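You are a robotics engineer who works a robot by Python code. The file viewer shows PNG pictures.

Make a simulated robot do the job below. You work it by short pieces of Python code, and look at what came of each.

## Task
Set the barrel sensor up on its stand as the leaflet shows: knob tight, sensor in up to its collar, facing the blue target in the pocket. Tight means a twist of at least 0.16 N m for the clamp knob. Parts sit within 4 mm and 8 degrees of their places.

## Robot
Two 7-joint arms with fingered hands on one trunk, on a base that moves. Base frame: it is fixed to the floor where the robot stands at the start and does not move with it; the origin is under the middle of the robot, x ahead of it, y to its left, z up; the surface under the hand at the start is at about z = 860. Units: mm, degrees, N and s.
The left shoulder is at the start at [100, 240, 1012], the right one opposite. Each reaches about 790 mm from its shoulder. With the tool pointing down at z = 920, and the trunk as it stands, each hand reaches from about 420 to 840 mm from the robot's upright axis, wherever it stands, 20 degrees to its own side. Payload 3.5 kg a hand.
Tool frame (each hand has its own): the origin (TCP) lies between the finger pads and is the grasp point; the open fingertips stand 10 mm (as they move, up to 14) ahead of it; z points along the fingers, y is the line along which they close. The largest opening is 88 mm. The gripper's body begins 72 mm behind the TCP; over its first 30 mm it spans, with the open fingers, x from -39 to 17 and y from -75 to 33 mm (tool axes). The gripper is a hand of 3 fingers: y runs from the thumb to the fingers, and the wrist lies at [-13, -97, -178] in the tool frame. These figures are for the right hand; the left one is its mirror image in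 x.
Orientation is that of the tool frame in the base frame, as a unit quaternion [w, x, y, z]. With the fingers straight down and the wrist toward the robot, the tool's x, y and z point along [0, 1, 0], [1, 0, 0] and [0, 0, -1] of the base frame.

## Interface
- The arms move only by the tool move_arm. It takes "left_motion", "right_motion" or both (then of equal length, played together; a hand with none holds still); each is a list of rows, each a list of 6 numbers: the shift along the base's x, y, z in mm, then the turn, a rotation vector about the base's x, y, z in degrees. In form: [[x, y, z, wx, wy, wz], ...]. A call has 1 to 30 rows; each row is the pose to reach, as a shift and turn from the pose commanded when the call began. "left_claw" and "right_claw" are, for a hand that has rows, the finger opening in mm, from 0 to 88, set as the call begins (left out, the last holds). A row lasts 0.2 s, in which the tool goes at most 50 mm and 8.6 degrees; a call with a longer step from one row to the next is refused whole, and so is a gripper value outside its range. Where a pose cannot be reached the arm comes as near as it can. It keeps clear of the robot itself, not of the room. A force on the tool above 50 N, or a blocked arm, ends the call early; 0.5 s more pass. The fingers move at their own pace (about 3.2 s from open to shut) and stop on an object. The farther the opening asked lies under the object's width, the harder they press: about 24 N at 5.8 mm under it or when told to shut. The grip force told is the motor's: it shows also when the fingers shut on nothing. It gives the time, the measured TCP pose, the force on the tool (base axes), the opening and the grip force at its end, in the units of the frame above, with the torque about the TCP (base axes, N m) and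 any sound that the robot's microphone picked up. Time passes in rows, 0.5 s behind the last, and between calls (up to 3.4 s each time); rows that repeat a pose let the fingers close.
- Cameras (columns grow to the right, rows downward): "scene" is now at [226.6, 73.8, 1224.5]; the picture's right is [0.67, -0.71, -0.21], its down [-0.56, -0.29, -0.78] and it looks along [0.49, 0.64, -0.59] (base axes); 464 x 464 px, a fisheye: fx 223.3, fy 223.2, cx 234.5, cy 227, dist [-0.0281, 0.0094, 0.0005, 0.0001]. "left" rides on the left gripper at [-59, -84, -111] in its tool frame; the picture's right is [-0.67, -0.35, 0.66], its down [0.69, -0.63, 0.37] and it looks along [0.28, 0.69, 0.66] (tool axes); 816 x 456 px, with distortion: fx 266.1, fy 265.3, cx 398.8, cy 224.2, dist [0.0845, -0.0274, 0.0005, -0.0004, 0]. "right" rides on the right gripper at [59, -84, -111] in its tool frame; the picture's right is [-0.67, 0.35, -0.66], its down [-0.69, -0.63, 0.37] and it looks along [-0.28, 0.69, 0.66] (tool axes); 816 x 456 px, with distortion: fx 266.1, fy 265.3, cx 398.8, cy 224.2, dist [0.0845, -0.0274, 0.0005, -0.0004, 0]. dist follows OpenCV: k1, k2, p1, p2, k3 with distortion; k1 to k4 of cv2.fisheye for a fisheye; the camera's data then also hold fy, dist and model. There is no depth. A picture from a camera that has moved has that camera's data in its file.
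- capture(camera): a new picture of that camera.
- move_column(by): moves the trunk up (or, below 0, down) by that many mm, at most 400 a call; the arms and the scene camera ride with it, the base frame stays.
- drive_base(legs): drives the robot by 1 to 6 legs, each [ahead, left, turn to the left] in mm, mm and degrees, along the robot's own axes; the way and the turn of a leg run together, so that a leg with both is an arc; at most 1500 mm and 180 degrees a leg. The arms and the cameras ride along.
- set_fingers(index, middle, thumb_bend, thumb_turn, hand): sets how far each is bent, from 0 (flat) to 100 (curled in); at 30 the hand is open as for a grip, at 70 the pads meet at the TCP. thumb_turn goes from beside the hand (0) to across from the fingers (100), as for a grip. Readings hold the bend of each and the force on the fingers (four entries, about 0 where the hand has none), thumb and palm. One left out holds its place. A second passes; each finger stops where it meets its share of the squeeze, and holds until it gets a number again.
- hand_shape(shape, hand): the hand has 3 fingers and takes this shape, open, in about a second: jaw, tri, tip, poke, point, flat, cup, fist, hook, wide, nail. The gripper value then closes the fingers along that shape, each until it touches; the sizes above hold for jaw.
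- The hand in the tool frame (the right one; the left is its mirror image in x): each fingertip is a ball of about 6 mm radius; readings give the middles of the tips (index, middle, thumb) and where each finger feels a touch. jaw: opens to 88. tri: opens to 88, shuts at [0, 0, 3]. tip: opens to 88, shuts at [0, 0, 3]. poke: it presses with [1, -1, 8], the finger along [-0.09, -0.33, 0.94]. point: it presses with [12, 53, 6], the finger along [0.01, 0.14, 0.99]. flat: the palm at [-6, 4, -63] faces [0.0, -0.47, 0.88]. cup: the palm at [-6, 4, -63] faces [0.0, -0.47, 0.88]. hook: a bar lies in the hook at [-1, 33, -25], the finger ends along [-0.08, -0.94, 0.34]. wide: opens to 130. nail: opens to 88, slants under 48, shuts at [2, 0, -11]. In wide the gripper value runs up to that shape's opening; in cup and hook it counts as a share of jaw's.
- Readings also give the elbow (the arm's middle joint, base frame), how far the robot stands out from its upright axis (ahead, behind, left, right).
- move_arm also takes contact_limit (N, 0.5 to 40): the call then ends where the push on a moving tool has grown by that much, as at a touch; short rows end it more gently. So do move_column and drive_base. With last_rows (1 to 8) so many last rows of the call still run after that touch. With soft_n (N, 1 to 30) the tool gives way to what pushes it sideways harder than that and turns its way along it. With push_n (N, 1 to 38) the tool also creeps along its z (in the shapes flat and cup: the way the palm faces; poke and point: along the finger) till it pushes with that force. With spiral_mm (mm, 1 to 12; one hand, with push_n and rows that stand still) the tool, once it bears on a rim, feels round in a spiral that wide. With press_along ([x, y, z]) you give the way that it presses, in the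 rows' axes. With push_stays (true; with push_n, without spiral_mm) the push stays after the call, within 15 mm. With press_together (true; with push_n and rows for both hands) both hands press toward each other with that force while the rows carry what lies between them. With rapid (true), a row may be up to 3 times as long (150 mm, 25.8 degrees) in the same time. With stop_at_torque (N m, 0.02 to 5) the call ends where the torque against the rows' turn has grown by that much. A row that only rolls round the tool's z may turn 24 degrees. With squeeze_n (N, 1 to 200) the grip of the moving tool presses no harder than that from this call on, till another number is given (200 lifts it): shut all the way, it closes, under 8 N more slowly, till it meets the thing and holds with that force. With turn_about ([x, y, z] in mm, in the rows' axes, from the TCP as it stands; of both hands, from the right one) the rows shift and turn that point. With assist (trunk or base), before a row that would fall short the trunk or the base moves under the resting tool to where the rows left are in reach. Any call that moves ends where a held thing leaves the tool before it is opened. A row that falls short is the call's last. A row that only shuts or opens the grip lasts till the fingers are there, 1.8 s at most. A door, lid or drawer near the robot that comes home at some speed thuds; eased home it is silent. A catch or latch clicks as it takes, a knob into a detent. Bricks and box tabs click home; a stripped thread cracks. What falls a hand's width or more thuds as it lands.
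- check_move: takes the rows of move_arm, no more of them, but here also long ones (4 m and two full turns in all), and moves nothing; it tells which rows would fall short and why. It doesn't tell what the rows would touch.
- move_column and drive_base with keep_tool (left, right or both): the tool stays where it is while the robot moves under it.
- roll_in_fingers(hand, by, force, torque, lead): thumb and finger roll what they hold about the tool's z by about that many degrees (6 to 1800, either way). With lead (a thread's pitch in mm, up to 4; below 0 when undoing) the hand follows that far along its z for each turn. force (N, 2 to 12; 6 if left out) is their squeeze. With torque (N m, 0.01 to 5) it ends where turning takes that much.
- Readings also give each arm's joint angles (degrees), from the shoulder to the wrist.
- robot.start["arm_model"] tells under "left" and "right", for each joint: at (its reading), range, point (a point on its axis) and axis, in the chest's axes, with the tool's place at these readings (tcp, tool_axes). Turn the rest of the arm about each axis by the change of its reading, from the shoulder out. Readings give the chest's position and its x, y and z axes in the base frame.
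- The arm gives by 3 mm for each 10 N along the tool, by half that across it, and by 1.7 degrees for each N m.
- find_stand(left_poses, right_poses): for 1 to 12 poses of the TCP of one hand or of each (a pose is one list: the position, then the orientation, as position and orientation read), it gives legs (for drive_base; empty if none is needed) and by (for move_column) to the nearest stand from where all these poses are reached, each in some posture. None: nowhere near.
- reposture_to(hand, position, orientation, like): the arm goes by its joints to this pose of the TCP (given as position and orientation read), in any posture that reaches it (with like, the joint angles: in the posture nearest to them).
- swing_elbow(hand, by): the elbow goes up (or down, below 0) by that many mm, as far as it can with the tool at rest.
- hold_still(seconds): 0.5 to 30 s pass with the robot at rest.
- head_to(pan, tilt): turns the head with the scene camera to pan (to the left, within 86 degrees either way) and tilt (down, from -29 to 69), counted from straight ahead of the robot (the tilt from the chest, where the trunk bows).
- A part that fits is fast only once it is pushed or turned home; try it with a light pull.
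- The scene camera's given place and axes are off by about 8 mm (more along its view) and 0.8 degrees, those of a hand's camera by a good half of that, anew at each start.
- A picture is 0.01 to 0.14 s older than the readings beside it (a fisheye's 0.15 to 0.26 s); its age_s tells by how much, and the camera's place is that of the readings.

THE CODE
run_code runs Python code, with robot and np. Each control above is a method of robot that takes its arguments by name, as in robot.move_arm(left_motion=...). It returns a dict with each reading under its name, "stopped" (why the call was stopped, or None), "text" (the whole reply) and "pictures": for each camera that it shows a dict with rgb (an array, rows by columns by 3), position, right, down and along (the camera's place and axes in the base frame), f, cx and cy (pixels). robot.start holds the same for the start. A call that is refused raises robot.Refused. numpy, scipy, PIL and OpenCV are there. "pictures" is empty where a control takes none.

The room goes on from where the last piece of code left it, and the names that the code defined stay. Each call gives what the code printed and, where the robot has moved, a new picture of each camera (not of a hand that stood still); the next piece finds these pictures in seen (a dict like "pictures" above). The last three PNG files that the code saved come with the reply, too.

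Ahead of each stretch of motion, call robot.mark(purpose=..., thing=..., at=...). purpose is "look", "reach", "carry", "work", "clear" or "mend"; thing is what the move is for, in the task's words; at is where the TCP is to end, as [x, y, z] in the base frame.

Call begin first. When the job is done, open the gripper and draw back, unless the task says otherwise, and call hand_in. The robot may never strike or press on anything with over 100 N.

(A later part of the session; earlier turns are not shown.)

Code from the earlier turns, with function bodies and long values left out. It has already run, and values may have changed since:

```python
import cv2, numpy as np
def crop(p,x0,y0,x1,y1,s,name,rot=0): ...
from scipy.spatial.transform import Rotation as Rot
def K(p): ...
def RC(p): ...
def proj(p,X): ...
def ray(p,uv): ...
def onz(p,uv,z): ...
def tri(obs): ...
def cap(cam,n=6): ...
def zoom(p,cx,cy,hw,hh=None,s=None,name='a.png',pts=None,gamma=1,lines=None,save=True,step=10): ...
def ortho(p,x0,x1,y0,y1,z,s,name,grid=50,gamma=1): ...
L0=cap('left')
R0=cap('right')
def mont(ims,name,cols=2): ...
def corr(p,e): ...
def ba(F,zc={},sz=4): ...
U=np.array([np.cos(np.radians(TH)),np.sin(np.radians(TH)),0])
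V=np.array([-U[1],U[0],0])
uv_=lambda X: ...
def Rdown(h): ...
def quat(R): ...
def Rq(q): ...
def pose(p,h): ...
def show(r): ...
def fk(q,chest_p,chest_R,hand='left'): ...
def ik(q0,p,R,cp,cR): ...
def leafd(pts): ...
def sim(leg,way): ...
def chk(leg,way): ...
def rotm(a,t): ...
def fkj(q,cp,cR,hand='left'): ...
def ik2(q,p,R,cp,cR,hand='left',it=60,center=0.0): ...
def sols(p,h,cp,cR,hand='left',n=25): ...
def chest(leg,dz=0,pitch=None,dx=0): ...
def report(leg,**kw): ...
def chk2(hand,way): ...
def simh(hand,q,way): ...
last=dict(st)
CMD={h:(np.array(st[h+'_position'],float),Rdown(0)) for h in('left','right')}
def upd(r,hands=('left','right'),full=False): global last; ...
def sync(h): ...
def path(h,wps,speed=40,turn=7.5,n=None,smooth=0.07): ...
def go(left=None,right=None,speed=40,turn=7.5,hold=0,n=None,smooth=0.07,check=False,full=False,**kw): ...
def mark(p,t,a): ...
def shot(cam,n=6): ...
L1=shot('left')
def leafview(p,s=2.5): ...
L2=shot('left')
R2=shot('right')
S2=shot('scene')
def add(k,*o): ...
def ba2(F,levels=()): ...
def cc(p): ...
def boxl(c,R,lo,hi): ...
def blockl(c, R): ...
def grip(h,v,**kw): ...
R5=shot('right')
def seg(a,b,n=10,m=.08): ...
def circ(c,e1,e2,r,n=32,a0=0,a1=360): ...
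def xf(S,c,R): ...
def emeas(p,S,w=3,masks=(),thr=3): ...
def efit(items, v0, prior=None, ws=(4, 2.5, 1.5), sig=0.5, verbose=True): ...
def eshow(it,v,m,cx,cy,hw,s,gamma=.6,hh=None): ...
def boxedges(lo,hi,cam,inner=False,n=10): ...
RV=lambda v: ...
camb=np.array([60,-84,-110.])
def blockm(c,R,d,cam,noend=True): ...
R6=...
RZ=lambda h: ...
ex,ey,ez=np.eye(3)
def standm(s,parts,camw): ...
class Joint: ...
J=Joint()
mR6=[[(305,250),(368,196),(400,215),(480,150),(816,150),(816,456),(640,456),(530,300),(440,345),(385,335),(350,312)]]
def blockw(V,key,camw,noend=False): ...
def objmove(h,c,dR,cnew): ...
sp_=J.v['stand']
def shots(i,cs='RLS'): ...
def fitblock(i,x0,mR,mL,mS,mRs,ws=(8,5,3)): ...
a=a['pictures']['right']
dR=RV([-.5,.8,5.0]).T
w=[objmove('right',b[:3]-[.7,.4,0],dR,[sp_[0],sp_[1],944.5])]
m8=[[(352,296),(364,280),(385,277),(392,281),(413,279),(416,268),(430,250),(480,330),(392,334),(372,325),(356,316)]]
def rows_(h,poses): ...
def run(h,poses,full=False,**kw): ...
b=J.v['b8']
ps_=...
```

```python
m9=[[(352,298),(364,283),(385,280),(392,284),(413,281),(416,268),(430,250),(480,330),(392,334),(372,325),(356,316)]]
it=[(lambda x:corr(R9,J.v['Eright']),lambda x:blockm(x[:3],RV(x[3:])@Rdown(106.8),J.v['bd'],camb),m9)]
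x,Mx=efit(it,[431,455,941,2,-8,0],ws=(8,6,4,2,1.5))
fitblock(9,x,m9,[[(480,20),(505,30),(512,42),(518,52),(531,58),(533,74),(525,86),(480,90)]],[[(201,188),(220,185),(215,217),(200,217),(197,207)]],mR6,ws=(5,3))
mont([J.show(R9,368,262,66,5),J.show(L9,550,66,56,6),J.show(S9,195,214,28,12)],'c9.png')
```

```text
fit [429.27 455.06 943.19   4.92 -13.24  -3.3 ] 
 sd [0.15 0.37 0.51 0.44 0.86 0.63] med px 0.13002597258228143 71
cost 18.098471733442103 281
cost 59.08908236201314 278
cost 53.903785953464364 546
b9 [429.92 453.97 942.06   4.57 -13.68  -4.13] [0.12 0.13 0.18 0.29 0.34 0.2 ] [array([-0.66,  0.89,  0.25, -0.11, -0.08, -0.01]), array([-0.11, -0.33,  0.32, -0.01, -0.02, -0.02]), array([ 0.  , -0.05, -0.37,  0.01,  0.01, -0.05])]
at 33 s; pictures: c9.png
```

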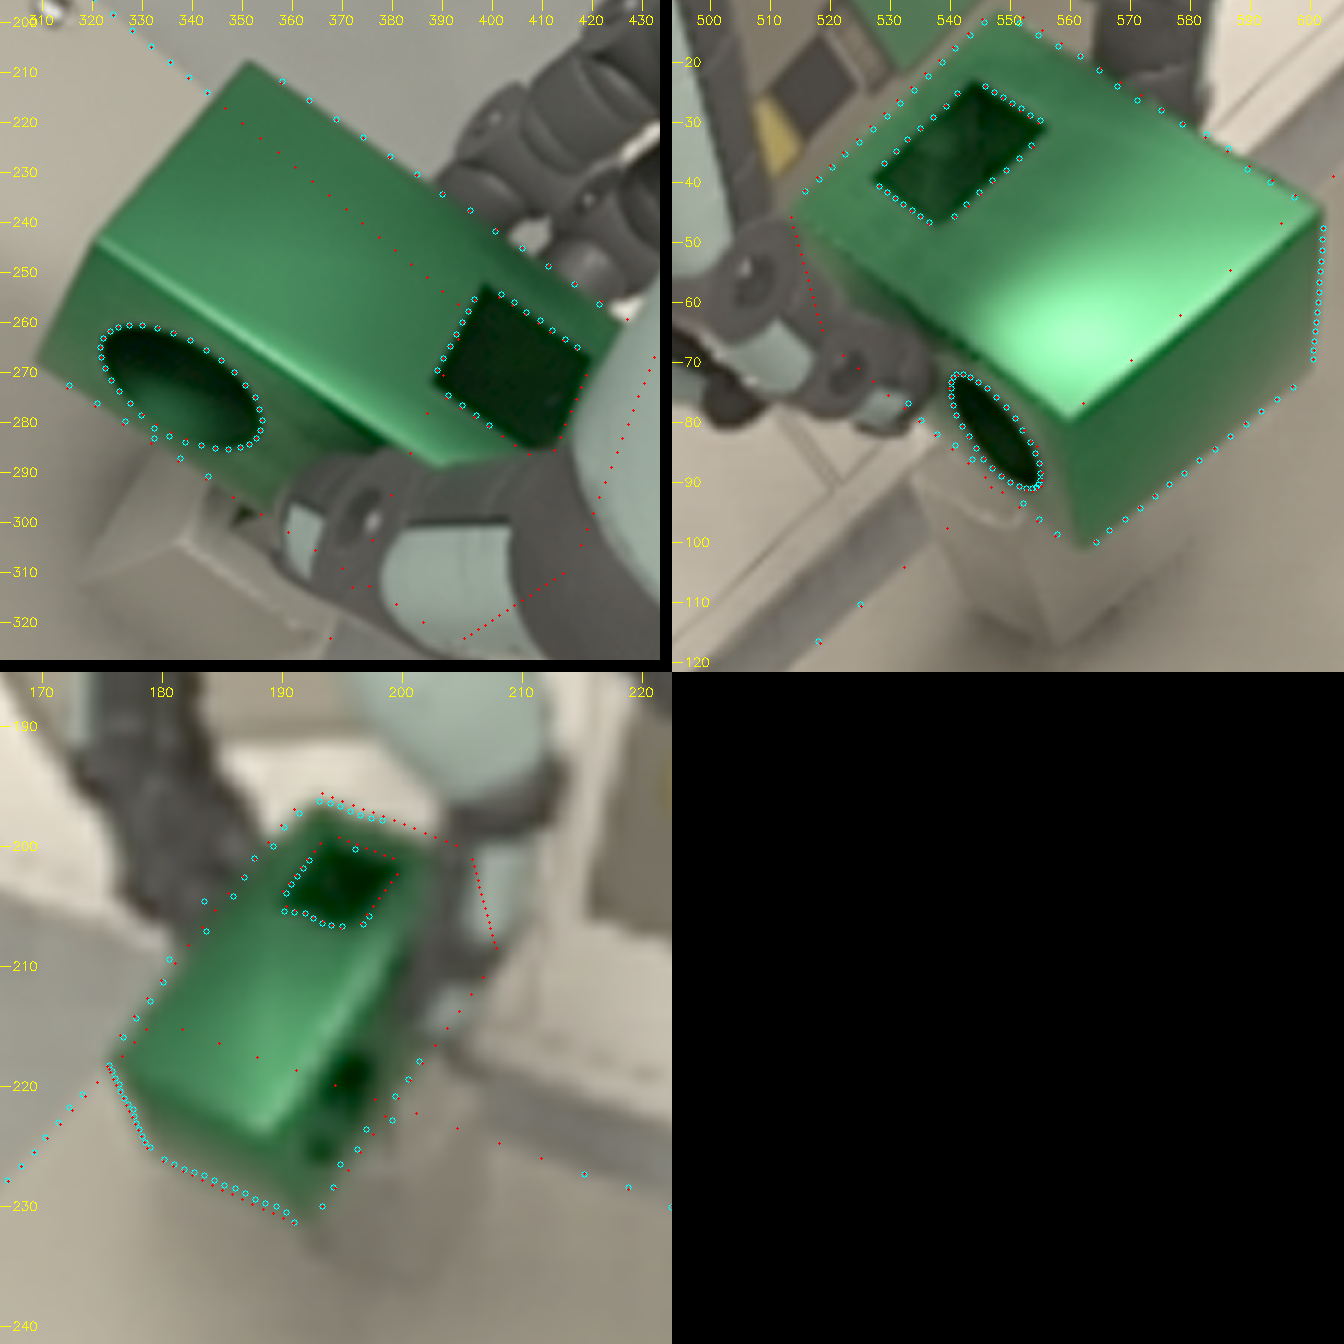

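```python
mark('work','green clamp',(428,456,918))
b=J.v['b9'];Rb=RV(b[3:])@Rdown(106.8)
rim=b[:3]+Rb@[7.2,0,13.47];print('near rim',rim,uv_(rim-sp_[:3]),'bottom',uv_(b[:3]+Rb@[0,0,13.47]-sp_[:3]))
Rt=RV(-V*8)@Rdown(106.8)
dR=Rt@Rb.T;rv=np.degrees(Rot.from_matrix(dR).as_rotvec())
rimt=np.array([sp_[0],sp_[1],927.0])-6.4*U
ps_=[objmove('right',rim,RV(rv*a),rim+(rimt-rim)*a) for a in(.3,.7,1)]
r=run('right',ps_,contact_limit=6)
shots(10);print(R10['tips'])
def autoblock(i,x0):
    Rr=globals()['R%d'%i]
    it=[(lambda x:corr(Rr,J.v['Eright']),lambda x:blockm(x[:3],RV(x[3:])@Rdown(106.8),J.v['bd'],camb),m9)]
    x,Mx=efit(it,x0,ws=(8,6,4,2,1.5))
    Ll=corr(globals()['L%d'%i],J.v['Eleft']);Ss=corr(globals()['S%d'%i],J.v['Escene'])
    tp=Rr['tcp']+Rr['tips']@Rr['R'].T
    def blob(p,P,r):
        a=np.linspace(0,6.28,12);pts=np.vstack([proj(p,q)+r*np.c_[np.cos(a),np.sin(a)] for q in P]).astype(np.float32);return cv2.convexHull(pts)[:,0]
    mL=[blob(Ll,[tp[0],tp[1],tp[0]+[-4,14,30],tp[1]+[-4,14,30]],12)];mS=[blob(Ss,[tp[2],tp[2]+[3,-10,30]],5)]
    fitblock(i,x,m9,mL,mS,mR6,ws=(5,3))
    b=J.v['b%d'%i];Rb=RV(b[3:])@Rdown(106.8)
    print('bottom rel post',uv_(b[:3]+Rb@[0,0,13.47]-sp_[:3]),'rot uvz',uv_(b[3:]))
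    cl=proj(Ll,b[:3]-14*U);cs=proj(Ss,b[:3]-14*U)
    mont([J.show(Rr,368,262,66,5),J.show(globals()['L%d'%i],*cl,56,6),J.show(globals()['S%d'%i],*cs,28,12)],'c%d.png'%i,3)
autoblock(10,[*(rimt-Rt@[7.2,0,13.47]),*(-V*8)])
```

```text
near rim [426.33 453.41 927.22] [-7.1   0.36 54.62] bottom [-0.14 -0.14 56.41]
t 33.9 stopped None
right [426.8, 453.5, 946.2] h 107.9 z [-0.148, -0.049, -0.988] F [-0.3, 0.2, -1.1] T [-0.02, 0.0, -0.02] open 23.6 grip 11.7 ff [7.3, 4.1, 0.1, 0.0, 11.5, 0.0] q [122.0, 56.0, -89.0, 92.0, 132.0, -56.0, 18.0] elbow [565.9, 92.8, 1134.6]
{'right_touch': [[5.9, 13.9, 3.2], [-9.7, 13.4, 2.9], [-0.1, -17.5, 2.6]], "right joints allow a turn about the tool's z of": [130.0, -70.0]}
[[  5.   17.4   2.9]
 [ -9.9  16.4   2.5]
 [  1.1 -21.    2.3]]
fit [433.12 456.07 941.78   3.    -5.47   0.23] 
 sd [0.2  0.32 0.5  0.43 0.86 0.6 ] med px 0.11631969270368549 70
cost 19.10514909368037 273
cost 63.114175604860876 282
cost 51.91029431472353 548
b10 [432.43 455.11 940.74   2.42  -5.57  -0.3 ] [0.13 0.12 0.18 0.29 0.32 0.2 ] [array([-1.11, -0.01, -0.12, -0.04, -0.09,  0.12]), array([-0.04, -0.38,  0.28, -0.01, -0.01, -0.03]), array([ 0.09, -0.11, -0.26,  0.01,  0.03,  0.  ])]
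bottom rel post [ 0.65  0.41 54.75] rot uvz [ 0.72 -6.03 -0.3 ]
at 34 s; pictures: scene, right
```

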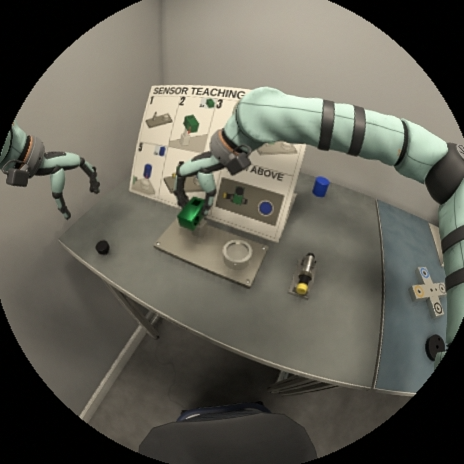

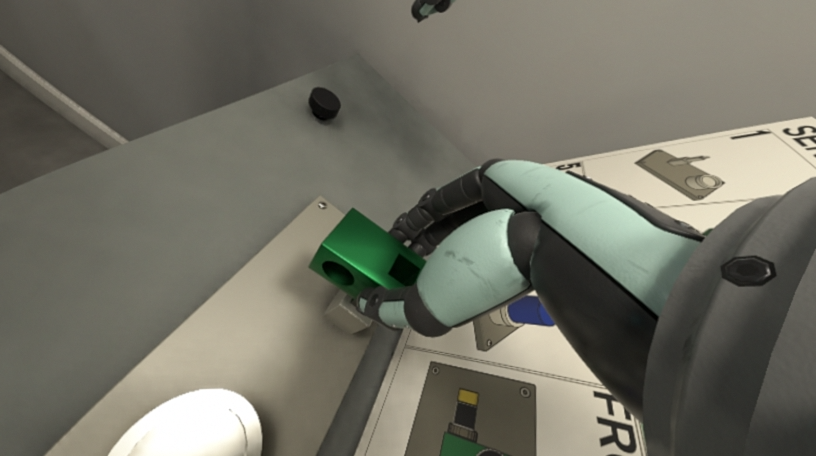

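```python
b=J.v['b10'];Rb=RV(b[3:])@Rdown(106.8);bot=b[:3]+Rb@[0,0,13.47]
def tz(z): return np.array([sp_[0],sp_[1],sp_[2]+z])+.3*U+.2*V
ps_=[objmove('right',bot,RV(-b[3:]*a),tz(z)) for a,z in[(.5,54.2),(1,53),(1.1,50.5),(1.1,47),(1.1,43),(1.1,39),(1.1,35),(1.1,32),(1.1,30),(1.1,28.5),(1.1,27.5)]]
r=run('right',ps_,contact_limit=7)
shots(11);print(R11['tips'])
autoblock(11,[sp_[0],sp_[1],max(916.5,b[2]+R11['tcp'][2]-R10['tcp'][2]),0,0,0])
```

```text
t 36.5 stopped None
right [427.9, 455.0, 920.6] h 108.3 z [-0.256, -0.095, -0.962] F [-0.6, -0.9, 6.1] T [-0.01, -0.02, 0.03] open 23.7 grip 12.1 ff [7.8, 4.5, 0.0, 0.1, 12.2, 0.0] q [116.0, 54.0, -86.0, 88.0, 138.0, -57.0, 13.0] elbow [573.9, 99.5, 1109.0]
{'right_touch': [[5.6, 13.9, 2.9], [-10.3, 12.0, 2.8], [0.9, -16.6, 1.8]], "right joints allow a turn about the tool's z of": [130.0, -60.0]}
[[  5.   17.4   2.9]
 [ -9.9  16.4   2.5]
 [  1.1 -21.    2.3]]
fit [434.23 456.36 917.69  -0.1    0.56  -0.73] 
 sd [0.24 0.3  0.48 0.4  0.91 0.61] med px 0.23935460541529918 65
cost 16.2843435280519 265
cost 75.71012438552897 275
cost 59.367150758084385 525
b11 [433.51 455.6  917.02  -0.36   0.36  -0.45] [0.13 0.13 0.18 0.3  0.33 0.21] [array([-0.77,  0.1 , -0.66, -0.02, -0.12,  0.01]), array([ 0.07, -0.46,  0.16,  0.03,  0.01, -0.01]), array([ 0.1 , -0.11, -0.45,  0.02,  0.02, -0.02])]
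bottom rel post [ 0.3   0.35 30.95] rot uvz [-0.24  0.45 -0.45]
at 37 s; pictures: scene, right
```

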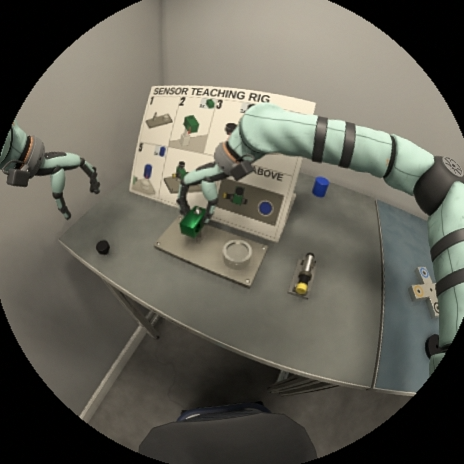

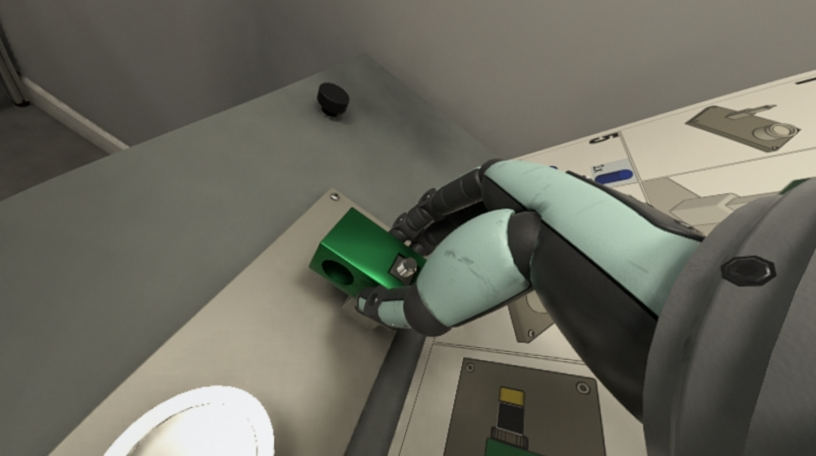

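```python
def cylm(c,a,r,s0,s1,cam,parts='L N F',n=6,na=14,m=.1):
    # L: side lines; n/N: near end (half / whole); F: far end's outline half; b: near half of near end facing the camera
    a=a/np.linalg.norm(a);d=cam-c;t=d@a;dp=d-t*a;L=np.linalg.norm(dp);e1=dp/L;e2=np.cross(a,e1);al=np.degrees(np.arccos(min(r/L,.999)));o=[]
    if 'L' in parts:
        for sg in(1,-1):
            e=r*(np.cos(np.radians(al))*e1+sg*np.sin(np.radians(al))*e2);o.append(seg(c+s0*a+e,c+s1*a+e,n,m))
    for tag,s in(('0',s0),('1',s1)):
        if 'f'+tag in parts: o.append(circ(c+s*a,e1,e2,r,na,-al+4,al-4))
        if 'b'+tag in parts: o.append(circ(c+s*a,e1,e2,r,na,al+4,356-al))
    return np.vstack(o)
def knobm(c,a,d,cam,hub=True,front=False):
    r,h,rh,H=d
    o=[cylm(c,a,r,-h,0,cam,'L f0 b1'+(' f1' if front else ''),4)]
    if hub: o.append(cylm(c,a,rh,-H,-h,cam,'f0')[3:-3])
    return np.vstack(o)
J.var('k0',[255.5,575,883]);J.var('kd',[15,11,9,21.5],[3,3,3,3])
for p,hub,fr in[(R6,1,0),(R9,1,0),(R11,1,0),(R8,1,0),(L2,0,1),(L1,0,1),(L11,0,1),(S2,0,0),(S11,0,0)]:
    J.edge('k0',p,lambda V,p=p,hub=hub,fr=fr:knobm(V['k0'],ez,V['kd'],p['position'],hub,fr))
J.solve(ws=(4,2.5,1.5),free=['k0','kd'],pts=False,tags=['k0']);print(J.v['k0'],J.v['kd'],J.sd)
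def axis(h,e): h=np.radians(h);e=np.radians(e);return np.array([np.cos(h)*np.cos(e),np.sin(h)*np.cos(e),np.sin(e)])
def sensm(c,a,d,cam):
    rb,lb,ln,rn,rc,lc,rr,lr,ry,ly=d   # origin: collar's front face
    t=(cam-c)@a
    return np.vstack([cylm(c,a,rb,4,lb,cam,'L f1',12),cylm(c,a,rn,lb,ln,cam,'f1'),cylm(c,a,rc,-lc,0,cam,'L f0 f1',3),cylm(c,a,rr,-lr,-lc-2,cam,'L'),cylm(c,a,ry,-ly,-lr,cam,'L f0 f1')])
q=[J.pic(p) for p in(R2,L0,R0)]
print('nose',tri([(q[0],(222,257)),(q[1],(587,159)),(q[2],(160,176))]))
print('collar',tri([(q[0],(115,297)),(q[1],(632,168)),(q[2],(135,202))]))
print('rear',tri([(q[1],(674,175)),(q[2],(112,226))]))
mont([J.show(R9,311,84,28,12),J.show(L11,495,316,28,12),zoom(R11,404,268,28,s=12,save=False,gamma=.6),zoom(L11,545,62,28,s=12,save=False,gamma=.6)],'k0.png')
```

```text
cost 49.962442810114766 397
[256.17 575.92 882.29] [15.23 11.56  8.15 21.52] {'k0': array([0.05, 0.08, 0.14]), 'kd': array([0.05, 0.22, 1.03, 0.94])}
nose (array([523.98, 248.56, 883.86]), [array([-3.2,  0.4]), array([0.1, 0.5]), array([ 2. , -0.8])])
collar (array([478.86, 235.06, 885.98]), [array([ 0.4, -1.2]), array([ 0.3, -0.1]), array([0.3, 0.3])])
rear (array([445.24, 224.7 , 888.5 ]), [array([0.3, 0.1]), array([ 0.2, -0.2])])
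at 37 s; pictures: k0.png
```

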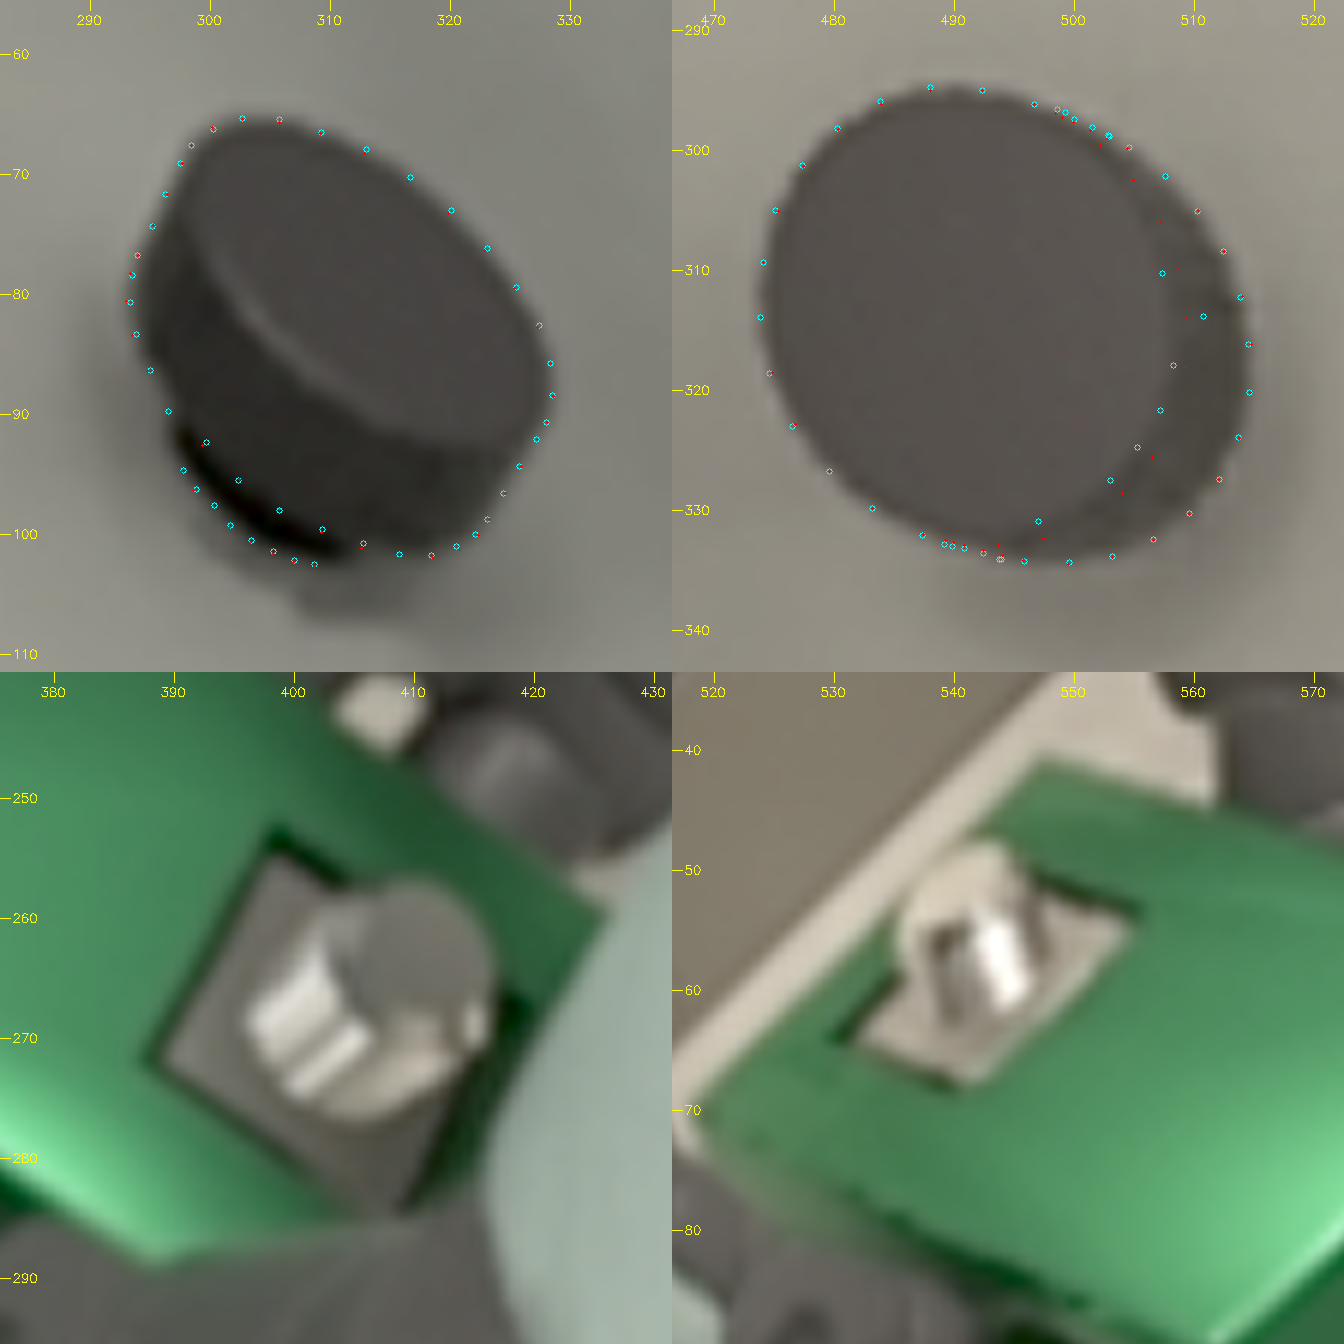

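```python
J.var('s0',[481,235.8,880,16.8,0]);J.var('sd',[9,43,50,8.3,12,7,8,26,8.5,38],[2]*10)
for p in(R2,L0,R0): J.edge('s0',p,lambda V,p=p:sensm(V['s0'][:3],axis(*V['s0'][3:]),V['sd'],p['position']))
J.solve(ws=(6,4,2.5,1.5),free=['s0','sd'],pts=False,tags=['s0']);print(J.v['s0'],J.v['sd'],J.sd)
mont([J.show(R2,120,310,125,5,70),J.show(L0,632,174,60,10,30)],'s0.png',1)
def chestnow(): return np.array(last['chest position'])+[2.5,3,-3],np.array(last['chest axes']).T
cp,cR=chestnow()
for n,p,h in [('hov',(256,576,925),20),('kp',(256,576,879),20),('kp',(256,576,879),50),('kpl',(433,455,960),20),('kpl',(433,455,960),50),('kpl',(433,455,960),90),('kpl',(433,455,960),-40),('kpl',(433,455,960),-70)]:
    o=[a for a in sols(p,h,cp,cR,'left') if a[1][5]<0 and a[1][0]>40]
    for m,q_,pts in o[:1]: print(n,h,'%.0f'%m,q_.round(),'elbow',pts[3].round(),'v %.0f leaf %.0f'%(pts[3]@V,leafd(pts)))
```

```text
cost 53.93482975524672 411
[479.26 235.13 886.07  16.8    0.01] [ 8.81 40.3  48.03  7.43 11.8   7.01  8.59 24.88  8.79 35.92] {'s0': array([0.08, 0.05, 0.14, 0.09, 0.28]), 'sd': array([0.06, 0.14, 0.18, 0.2 , 0.11, 0.1 , 0.09, 0.09, 0.07, 0.11])}
hov 20 59 [ 91.  82. -57. 116. 105. -74.  51.] elbow [-124.  560. 1067.] v 572 leaf 316
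kp 20 67 [ 72.  75. -40. 117.  97. -81.  52.] elbow [-121.  564. 1002.] v 575 leaf 294
kp 50 58 [  75.   69.  -42.  122.   91. -106.   99.] elbow [-89. 569. 992.] v 571 leaf 291
kpl 20 65 [104.  42. -55.  98.  98. -99.  78.] elbow [  88.  543. 1049.] v 495 leaf 216
kpl 50 40 [ 108.   35.  -58.   96.  102. -124.  120.] elbow [ 121.  524. 1057.] v 467 leaf 212
kpl 90 23 [ 143.   28. -105.   82.  131. -107.  149.] elbow [ 150.  432. 1202.] v 370 leaf 187
kpl -40 40 [  91.   23.  -21.   76.  122. -124.   14.] elbow [140. 505. 964.] v 443 leaf 180
kpl -70 18 [ 101.   23.  -33.   56.  146. -132.  -14.] elbow [ 158.  498. 1015.] v 431 leaf 151
at 37 s; pictures: s0.png
```

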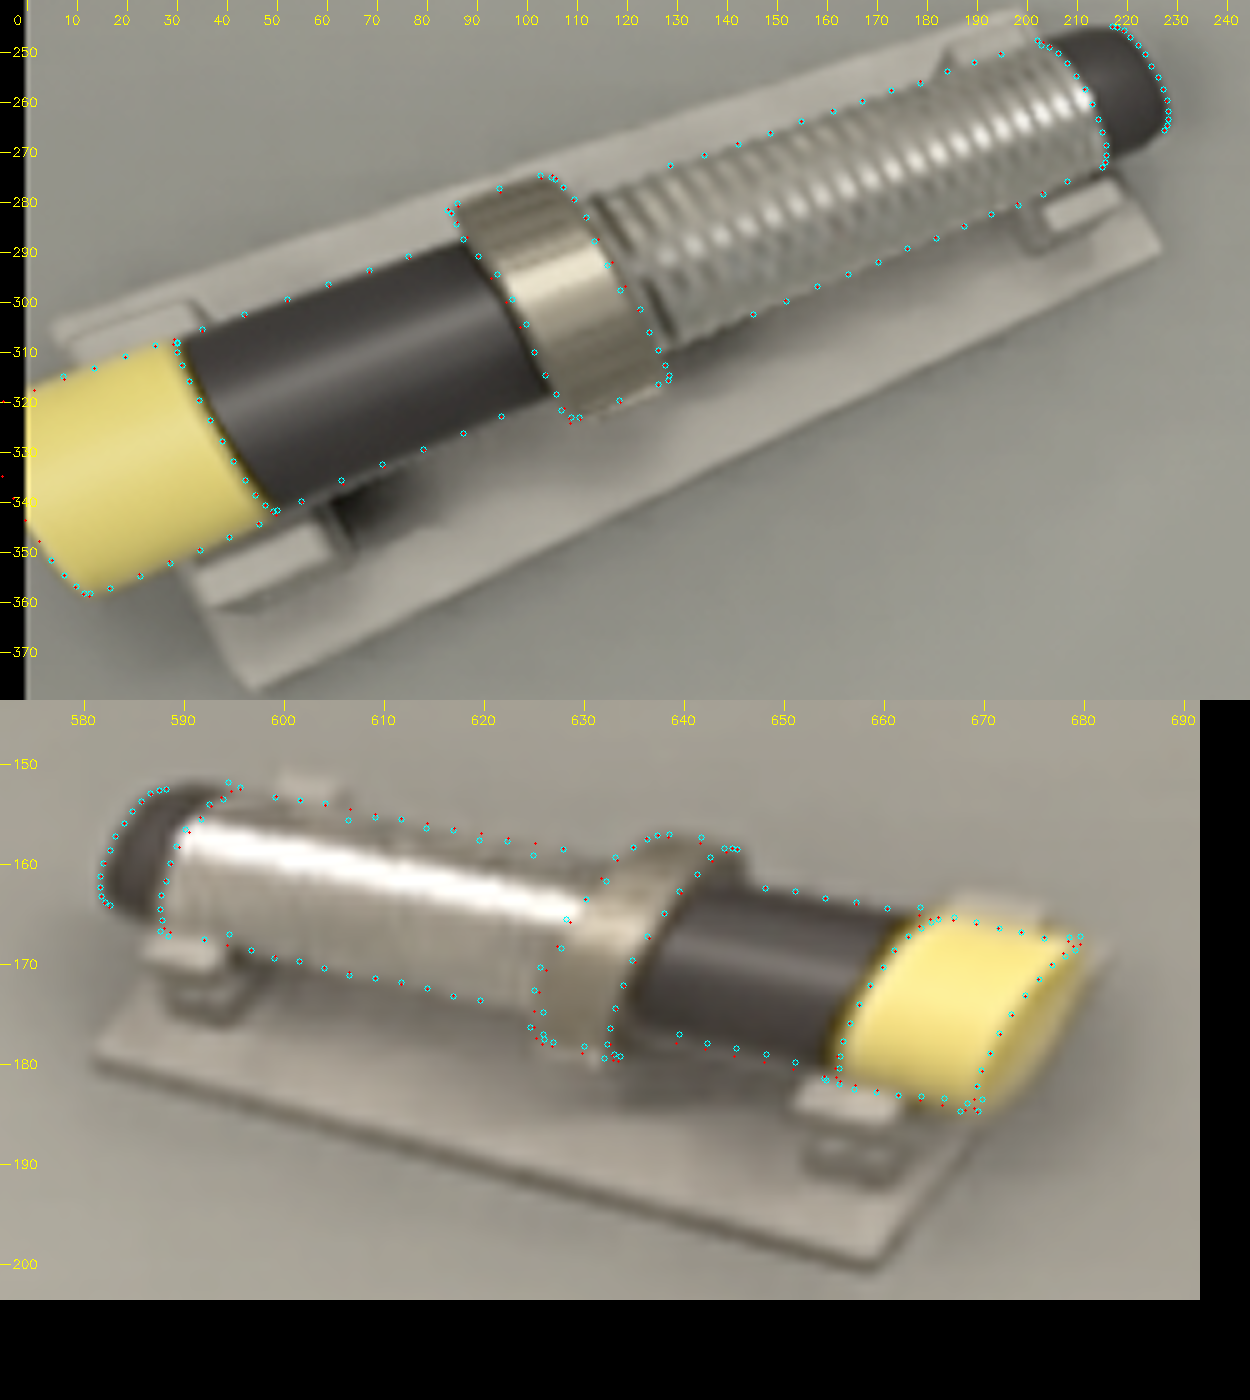

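```python
s0_=J.v['s0'];sg=s0_[:3]-17*U
hovS=np.array([sg[0],sg[1],935.])
mark('clear','green clamp',(432,452,975))
r=grip('right',48,squeeze_n=200)
p_,R_=CMD['right']
w=[(p_+[6,0,58],R_),((450,340,985),106.8),(hovS,106.8)]
mark('reach','barrel sensor',hovS)
if go(right=w,speed=30,smooth=.04,check=True):
    r=go(right=w,speed=30,smooth=.04)
k0=J.v['k0'];hk=35
kg=np.array([k0[0],k0[1],879])-Rdown(hk)@[1.2,0,0]
cp,cR=chestnow()
q1,e,_=ik2([88,76,-52,118,102,-86,72],kg+[0,0,48],Rdown(hk),cp,cR)
q0=np.array(last['left_joint angles'])
for a in np.linspace(0,1,7):
    f=fkj(q0+(q1-q0)*a,cp,cR);print(f[0].round(),(f[2][3]@V).round(),(f[2][5]@V).round())
```

```text
t 38.9 stopped None
right [428.2, 454.9, 921.0] h 108.3 z [-0.256, -0.095, -0.962] F [0.0, 0.2, -0.7] T [-0.01, 0.0, -0.02] open 48.8 grip 0.1 ff [0.1, 0.0, 0.0, 0.1, 0.0, 0.1] q [116.0, 54.0, -86.0, 88.0, 138.0, -57.0, 13.0] elbow [573.5, 100.9, 1110.3]
{'left_mean force': [0.05, -0.08, -0.11], 'right_mean force': [-0.31, -0.08, 0.29], "right joints allow a turn about the tool's z of": [130.0, -60.0]}
[[5.1, 30.0, 4.1], [-9.6, 29.9, 3.8], [0.3, -30.9, 3.6]]
every row is in reach
right fingertips at the last pose, as now bent (base frame): [[451.0, 257.0, 931.0], [465.0, 262.0, 931.0], [473.0, 200.0, 932.0]]
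t 41.9 stopped None
right [465.1, 229.2, 935.6] h 106.6 z [-0.002, -0.002, -1.0] F [0.3, 1.3, -0.1] T [0.0, 0.02, 0.02] open 49.1 grip 0.0 ff [0.0, 0.0, 0.1, 0.0, 0.0, 0.0] q [122.0, 101.0, -89.0, 138.0, 123.0, -56.0, 20.0] elbow [575.9, -139.0, 1129.3]
{"right joints allow a turn about the tool's z of": [20.0, -50.0]}
[ 262.  571. 1002.] 479.0 479.0
[ 182.  627. 1026.] 488.0 527.0
[ 126.  655. 1017.] 504.0 561.0
[112. 661. 985.] 527.0 576.0
[141. 649. 951.] 551.0 567.0
[196. 618. 930.] 568.0 527.0
[257. 575. 927.] 571.0 458.0
at 42 s; pictures: scene, right
```

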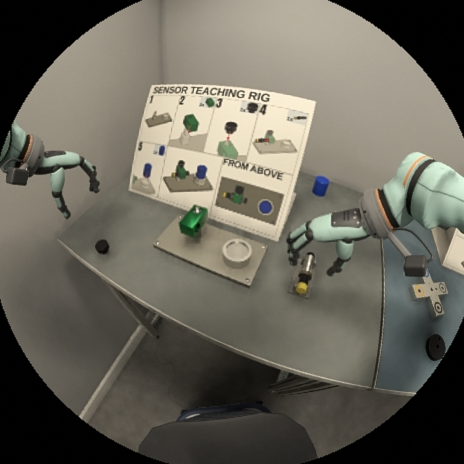

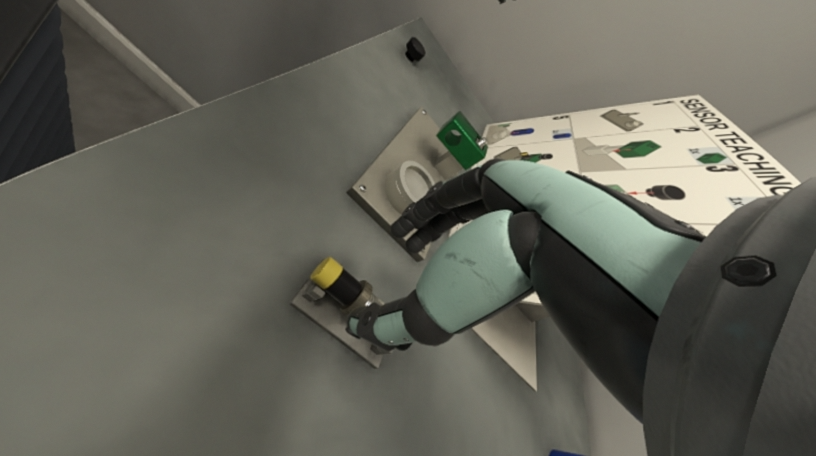

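```python
shots(12,'RS')
def sweep(q0,q1):
    o=[]
    for a in np.linspace(0,1,21):
        p,R,pts,_=fkj(q0+(q1-q0)*a,cp,cR)
        hp=p+np.array([[0,42,5],[20,55,-60],[0,-42,5],[40,-75,-100],[-70,-95,-111]])@R.T
        o.append([*p,max((hp@V).max(),pts[3]@V+45,pts[5]@V+40),hp[:,2].min(),np.degrees(np.arccos(-R[2,2]))])
    o=np.array(o);T=o[:,:3];d=T[-1]-T[0];s_=np.clip((T-T[0])@d/(d@d),0,1)
    return dict(dev=np.linalg.norm(T-T[0]-s_[:,None]*d,axis=1).max().round(),vmax=o[:,3].max().round(),zmin=o[:,4].min().round(),tilt=o[:,5].max().round(),L=np.linalg.norm(np.diff(T,axis=0),axis=1).sum().round())
# wall: its skirting and the room corner
for P_,h in [((256,576,879),20),((256,576,940),20),((280,550,950),20),((310,530,960),20),((330,520,960),0),((300,500,960),0),((340,510,960),-20)]:
    qa=q0.copy()
    for a in np.linspace(0,1,8): qa,e,_=ik2(qa,np.array([259,574,1002.])*(1-a)+np.array(P_)*a,Rdown(20+(h-20)*a),cp,cR,it=16,center=.1)
    print(P_,h,qa.round(),round(e,1))
    for seed in([104,42,-55,98,98,-99,78],[130,42,-92,95,105,-80,90]):
        qb,e,_=ik2(seed,np.array([425,460,985.]),Rdown(50),cp,cR);print('    ',qb.round(),{k:float(v) for k,v in sweep(qa,qb).items()})
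for h in(-20,0,20):
  for seed in([88,76,-52,118,102,-86,72],[140,85,-120,116,105,-46,45]):
    qb,e,_=ik2(seed,np.array([256,576,927.]),Rdown(h),cp,cR);print(h,qb.round(),{k:float(v) for k,v in sweep(q0,qb).items()})
Sx=corr(S12,J.v['Escene'])
print([uv_(onz(Sx,a,z)) for a,z in[((88,418),0),((140,335),0)]])
sync('left');go(left=[((256,576,925),20),((256,576,879),20),((256,576,940),20),((310,530,960),20),((425,460,985),20)],check=True,smooth=0)
```

```text
(256, 576, 879) 20 [-37. 140.  51. 110. 108. -35.  37.] 0.0
     [ 117.   41.  -66.   97.  107. -115.  117.] {'dev': 226.0, 'vmax': 726.0, 'zmin': 874.0, 'tilt': 32.0, 'L': 699.0}
     [138.  45. -95.  97. 111. -87. 109.] {'dev': 212.0, 'vmax': 717.0, 'zmin': 874.0, 'tilt': 39.0, 'L': 661.0}
(256, 576, 940) 20 [-33. 137.  57. 107. 120. -47.  33.] 0.0
     [ 117.   41.  -66.   97.  107. -115.  117.] {'dev': 210.0, 'vmax': 717.0, 'zmin': 909.0, 'tilt': 33.0, 'L': 679.0}
     [138.  45. -95.  97. 111. -87. 109.] {'dev': 193.0, 'vmax': 706.0, 'zmin': 929.0, 'tilt': 40.0, 'L': 634.0}
(280, 550, 950) 20 [-32. 141.  60. 107. 119. -48.  40.] 0.0
     [ 117.   41.  -66.   97.  107. -115.  117.] {'dev': 245.0, 'vmax': 718.0, 'zmin': 921.0, 'tilt': 32.0, 'L': 720.0}
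     [138.  45. -95.  97. 111. -87. 109.] {'dev': 228.0, 'vmax': 708.0, 'zmin': 940.0, 'tilt': 40.0, 'L': 670.0}
(310, 530, 960) 20 [-33. 147.  62. 105. 119. -50.  45.] 0.0
     [ 117.   41.  -66.   97.  107. -115.  117.] {'dev': 291.0, 'vmax': 728.0, 'zmin': 930.0, 'tilt': 32.0, 'L': 788.0}
     [138.  45. -95.  97. 111. -87. 109.] {'dev': 275.0, 'vmax': 719.0, 'zmin': 950.0, 'tilt': 40.0, 'L': 737.0}
(330, 520, 960) 0 [-42. 147.  72.  97. 134. -51.  13.] 9.6
     [ 117.   41.  -66.   97.  107. -115.  117.] {'dev': 315.0, 'vmax': 730.0, 'zmin': 922.0, 'tilt': 32.0, 'L': 830.0}
     [138.  45. -95.  97. 111. -87. 109.] {'dev': 299.0, 'vmax': 722.0, 'zmin': 946.0, 'tilt': 39.0, 'L': 780.0}
(300, 500, 960) 0 [-37. 143.  68. 106. 132. -49.  17.] 0.0
     [ 117.   41.  -66.   97.  107. -115.  117.] {'dev': 278.0, 'vmax': 699.0, 'zmin': 927.0, 'tilt': 32.0, 'L': 743.0}
     [138.  45. -95.  97. 111. -87. 109.] {'dev': 261.0, 'vmax': 687.0, 'zmin': 948.0, 'tilt': 39.0, 'L': 689.0}
(340, 510, 960) -20 [-52. 147.  83.  88. 149. -61. -12.] 34.7
     [ 117.   41.  -66.   97.  107. -115.  117.] {'dev': 328.0, 'vmax': 734.0, 'zmin': 914.0, 'tilt': 32.0, 'L': 874.0}
     [138.  45. -95.  97. 111. -87. 109.] {'dev': 308.0, 'vmax': 728.0, 'zmin': 941.0, 'tilt': 38.0, 'L': 818.0}
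-20 [ 81.  74. -41. 101. 134. -87.  -0.] {'dev': 183.0, 'vmax': 668.0, 'zmin': 922.0, 'tilt': 8.0, 'L': 413.0}
-20 [ 126.   83. -104.  101.  150.  -59.  -25.] {'dev': 192.0, 'vmax': 680.0, 'zmin': 919.0, 'tilt': 16.0, 'L': 431.0}
0 [ 81.  79. -43. 109. 119. -79.  23.] {'dev': 173.0, 'vmax': 643.0, 'zmin': 922.0, 'tilt': 8.0, 'L': 390.0}
0 [ 134.   85. -112.  110.  130.  -48.    3.] {'dev': 188.0, 'vmax': 663.0, 'zmin': 920.0, 'tilt': 18.0, 'L': 422.0}
20 [ 84.  80. -47. 116. 106. -80.  52.] {'dev': 171.0, 'vmax': 644.0, 'zmin': 922.0, 'tilt': 8.0, 'L': 383.0}
20 [ 141.   84. -119.  116.  108.  -47.   42.] {'dev': 188.0, 'vmax': 672.0, 'zmin': 919.0, 'tilt': 19.0, 'L': 424.0}
[array([-247.97,  687.51,    0.  ]), array([378.68, 700.15,   0.  ])]
left hand would fall short: row 8, 9, 10, 11, 12 (row 8: joint 2 at its end (1 is at the shoulder); short by 6.0 mm and 0.0 degrees; another posture of the arm reaches the last pose; with assist the robot looks for a place from which the rows are in reach)
left fingertips at the last pose, as now bent (base frame): [[460.0, 465.0, 982.0], [455.0, 479.0, 983.0], [389.0, 445.0, 983.0]]
at 42 s; pictures: scene
```

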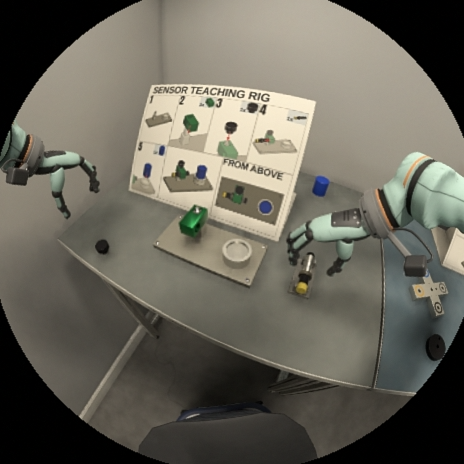

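```python
for P_,h in [((256,576,927),10),((256,576,927),20),((245,565,935),15),((230,560,945),15)]:
  for seed in([60,70,-25,118,95,-90,55],[45,55,-10,118,85,-105,55],[75,77,-40,118,100,-85,50]):
    qb,e,pts=ik2(seed,np.array(P_,float),Rdown(h),cp,cR);print(P_,h,qb.round(),pts[3].round(),{k:float(v) for k,v in sweep(q0,qb).items()})
Rx=corr(R12,J.v['Eright'])
print('table corner',uv_(onz(Rx,(419,18),862)),uv_(onz(J.pic(R6),(363,59),862)))
mont([zoom(S12,120,360,70,s=5,save=False,gamma=.5),zoom(R12,130,65,70,s=5,save=False,gamma=.5),zoom(L11,560,400,70,s=5,save=False,gamma=.5),zoom(S12,150,60,70,s=5,save=False,gamma=1.3)],'wall.png')
```

```text
(256, 576, 927) 10 [ 70.  69. -25. 112. 111. -95.  42.] [-101.  565.  982.] {'dev': 174.0, 'vmax': 640.0, 'zmin': 922.0, 'tilt': 7.0, 'L': 394.0}
(256, 576, 927) 10 [  65.   58.  -13.  112.  111. -112.   48.] [-70. 560. 931.] {'dev': 183.0, 'vmax': 642.0, 'zmin': 918.0, 'tilt': 7.0, 'L': 418.0}
(256, 576, 927) 10 [ 77.  77. -37. 113. 111. -84.  39.] [-116.  564. 1020.] {'dev': 171.0, 'vmax': 640.0, 'zmin': 922.0, 'tilt': 7.0, 'L': 385.0}
(256, 576, 927) 20 [ 71.  70. -27. 115. 106. -97.  56.] [-101.  566.  987.] {'dev': 173.0, 'vmax': 642.0, 'zmin': 921.0, 'tilt': 7.0, 'L': 392.0}
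(256, 576, 927) 20 [  66.   58.  -14.  115.  107. -115.   60.] [-70. 560. 933.] {'dev': 182.0, 'vmax': 644.0, 'zmin': 915.0, 'tilt': 7.0, 'L': 417.0}
(256, 576, 927) 20 [ 79.  77. -39. 116. 106. -86.  53.] [-115.  564. 1025.] {'dev': 170.0, 'vmax': 642.0, 'zmin': 922.0, 'tilt': 7.0, 'L': 384.0}
(245, 565, 935) 15 [ 70.  72. -25. 117. 110. -96.  51.] [-112.  564.  991.] {'dev': 163.0, 'vmax': 628.0, 'zmin': 929.0, 'tilt': 6.0, 'L': 367.0}
(245, 565, 935) 15 [  65.   60.  -12.  116.  111. -114.   57.] [-80. 561. 939.] {'dev': 172.0, 'vmax': 630.0, 'zmin': 925.0, 'tilt': 7.0, 'L': 390.0}
(245, 565, 935) 15 [ 78.  79. -37. 117. 110. -85.  48.] [-127.  561. 1030.] {'dev': 161.0, 'vmax': 629.0, 'zmin': 930.0, 'tilt': 6.0, 'L': 359.0}
(230, 560, 945) 15 [ 69.  75. -23. 119. 113. -96.  52.] [-127.  561. 1001.] {'dev': 149.0, 'vmax': 619.0, 'zmin': 940.0, 'tilt': 6.0, 'L': 337.0}
(230, 560, 945) 15 [  64.   63.  -10.  119.  115. -114.   58.] [-94. 561. 948.] {'dev': 155.0, 'vmax': 619.0, 'zmin': 936.0, 'tilt': 7.0, 'L': 359.0}
(230, 560, 945) 15 [ 77.  83. -35. 119. 113. -85.  47.] [-142.  556. 1040.] {'dev': 148.0, 'vmax': 618.0, 'zmin': 940.0, 'tilt': 6.0, 'L': 330.0}
table corner [367.9  616.24 862.  ] [367.7 635.4 862. ]
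at 42 s; pictures: wall.png
```

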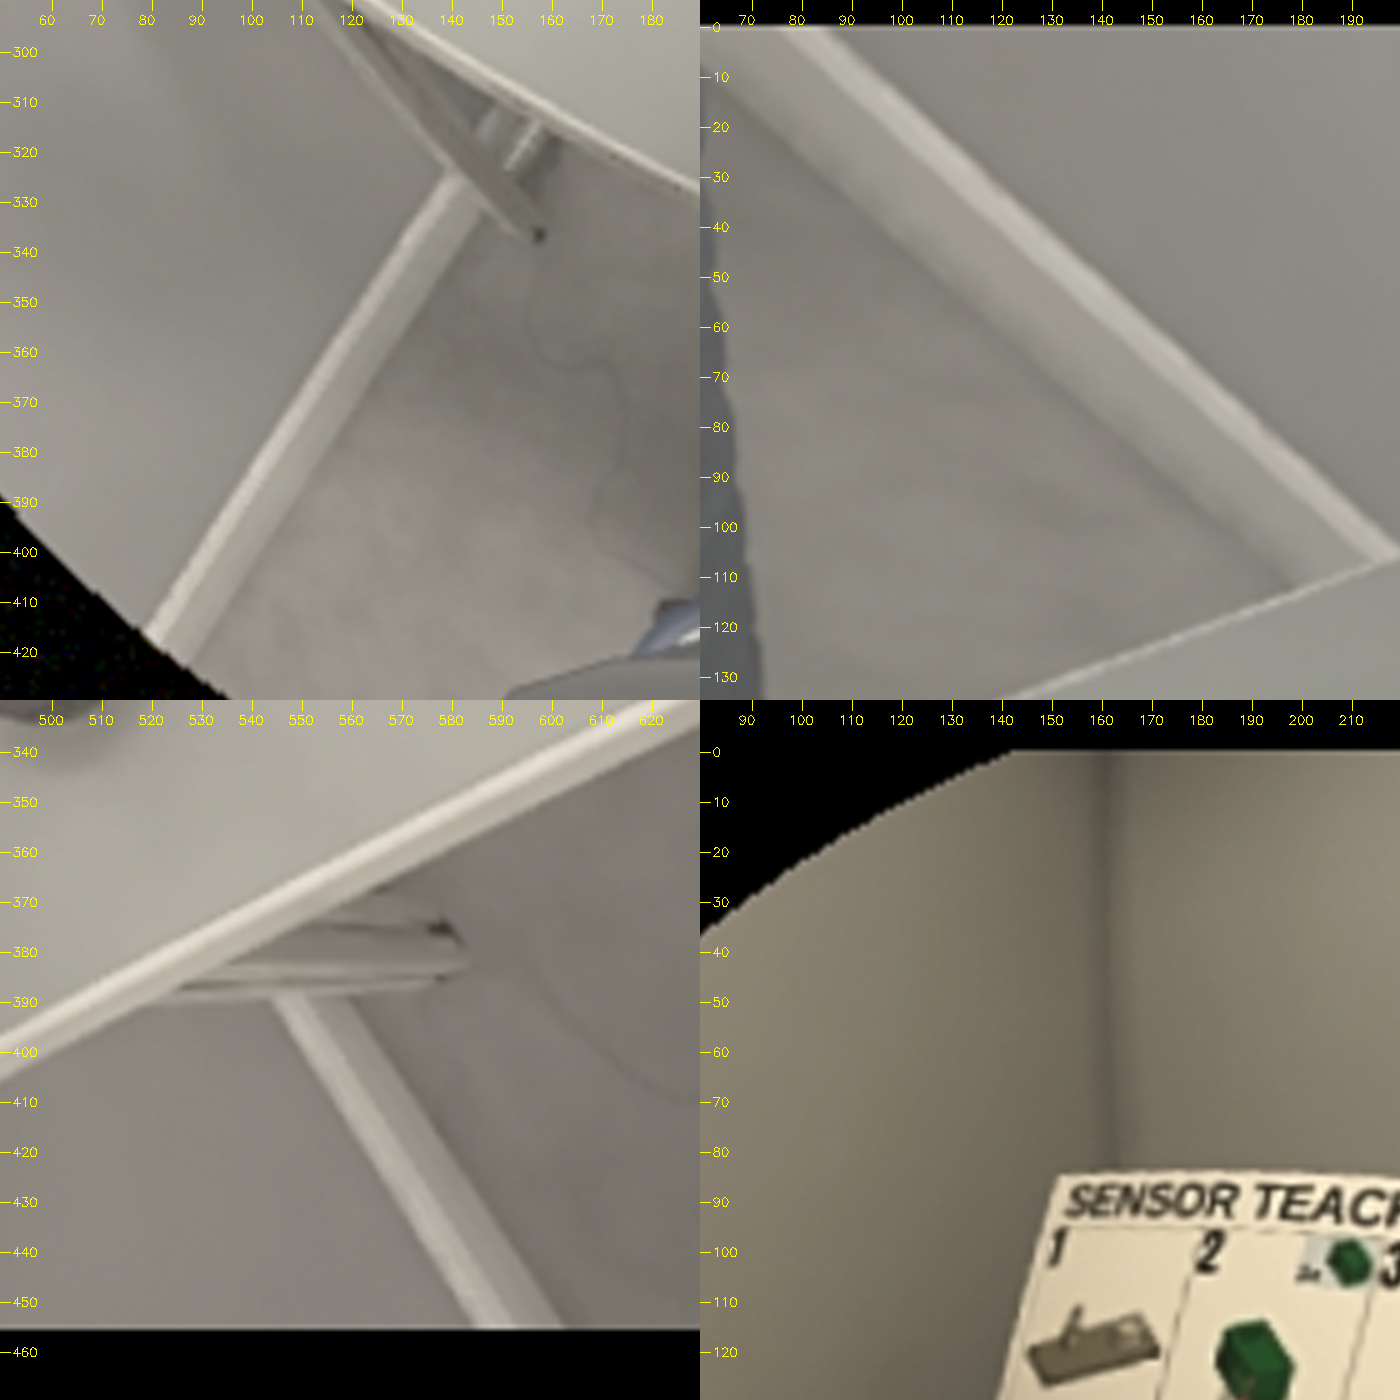

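```python
Lx=J.pic(L11)
print([uv_(onz(p,a,0)).round() for p,a in[(Sx,(143,334)),(Sx,(93,415)),(Rx,(178,112)),(Lx,(560,391)),(Lx,(602,455))]])
wv=np.array([uv_(onz(p,a,80)) for p,a in[(Sx,(138,324)),(Sx,(80,412)),(Rx,(198,102)),(Lx,(544,390)),(Lx,(585,455))]]);print(wv.round())
P_=np.array([232,555,945.]);qb,e,pts=ik2([75,77,-40,118,100,-85,50],P_,Rdown(15),cp,cR);sw=sweep(q0,qb);print(sw)
if np.median(wv[:,1])-sw['vmax']>30:
    mark('reach','clamp knob',kg)
    r=upd(robot.reposture_to(hand='left',position=P_.tolist(),orientation=quat(Rdown(15)),like=qb.round(1).tolist()),['left'])
    CMD['left']=(P_,Rdown(15));shots(13,'L')
    J.edge('k13',L13,lambda V:knobm(V['k13'],ez,V['kd'],L13['position'],0,1));J.var('k13',k0,[30,30,.3])
    J.solve(ws=(5,2.5,1.5),free=['k13'],pts=False,tags=['k13']);print(J.v['k13'])
```

```text
[array([394., 688.,   0.]), array([-209.,  672.,    0.]), array([-60., 670.,   0.]), array([411., 678.,   0.]), array([254., 678.,   0.])]
[[ 419.  709.   80.]
 [-220.  706.   80.]
 [ -28.  703.   80.]
 [ 423.  698.   80.]
 [ 270.  696.   80.]]
{'dev': np.float64(149.0), 'vmax': np.float64(618.0), 'zmin': np.float64(940.0), 'tilt': np.float64(6.0), 'L': np.float64(331.0)}
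t 45.3 stopped None
left [232.2, 554.4, 944.0] h 14.9 z [0.0, -0.003, -1.0] F [-0.3, -0.4, -0.6] T [0.01, -0.01, 0.01] open 63.2 grip 0.1 ff [0.1, 0.0, 0.0, 0.0, 0.0, 0.1] q [78.0, 82.0, -36.0, 120.0, 112.0, -84.0, 49.0] elbow [-141.0, 555.1, 1042.6]
cost 2.191244659109684 49
[255.8  577.64 882.35]
at 45 s; pictures: scene, left
```

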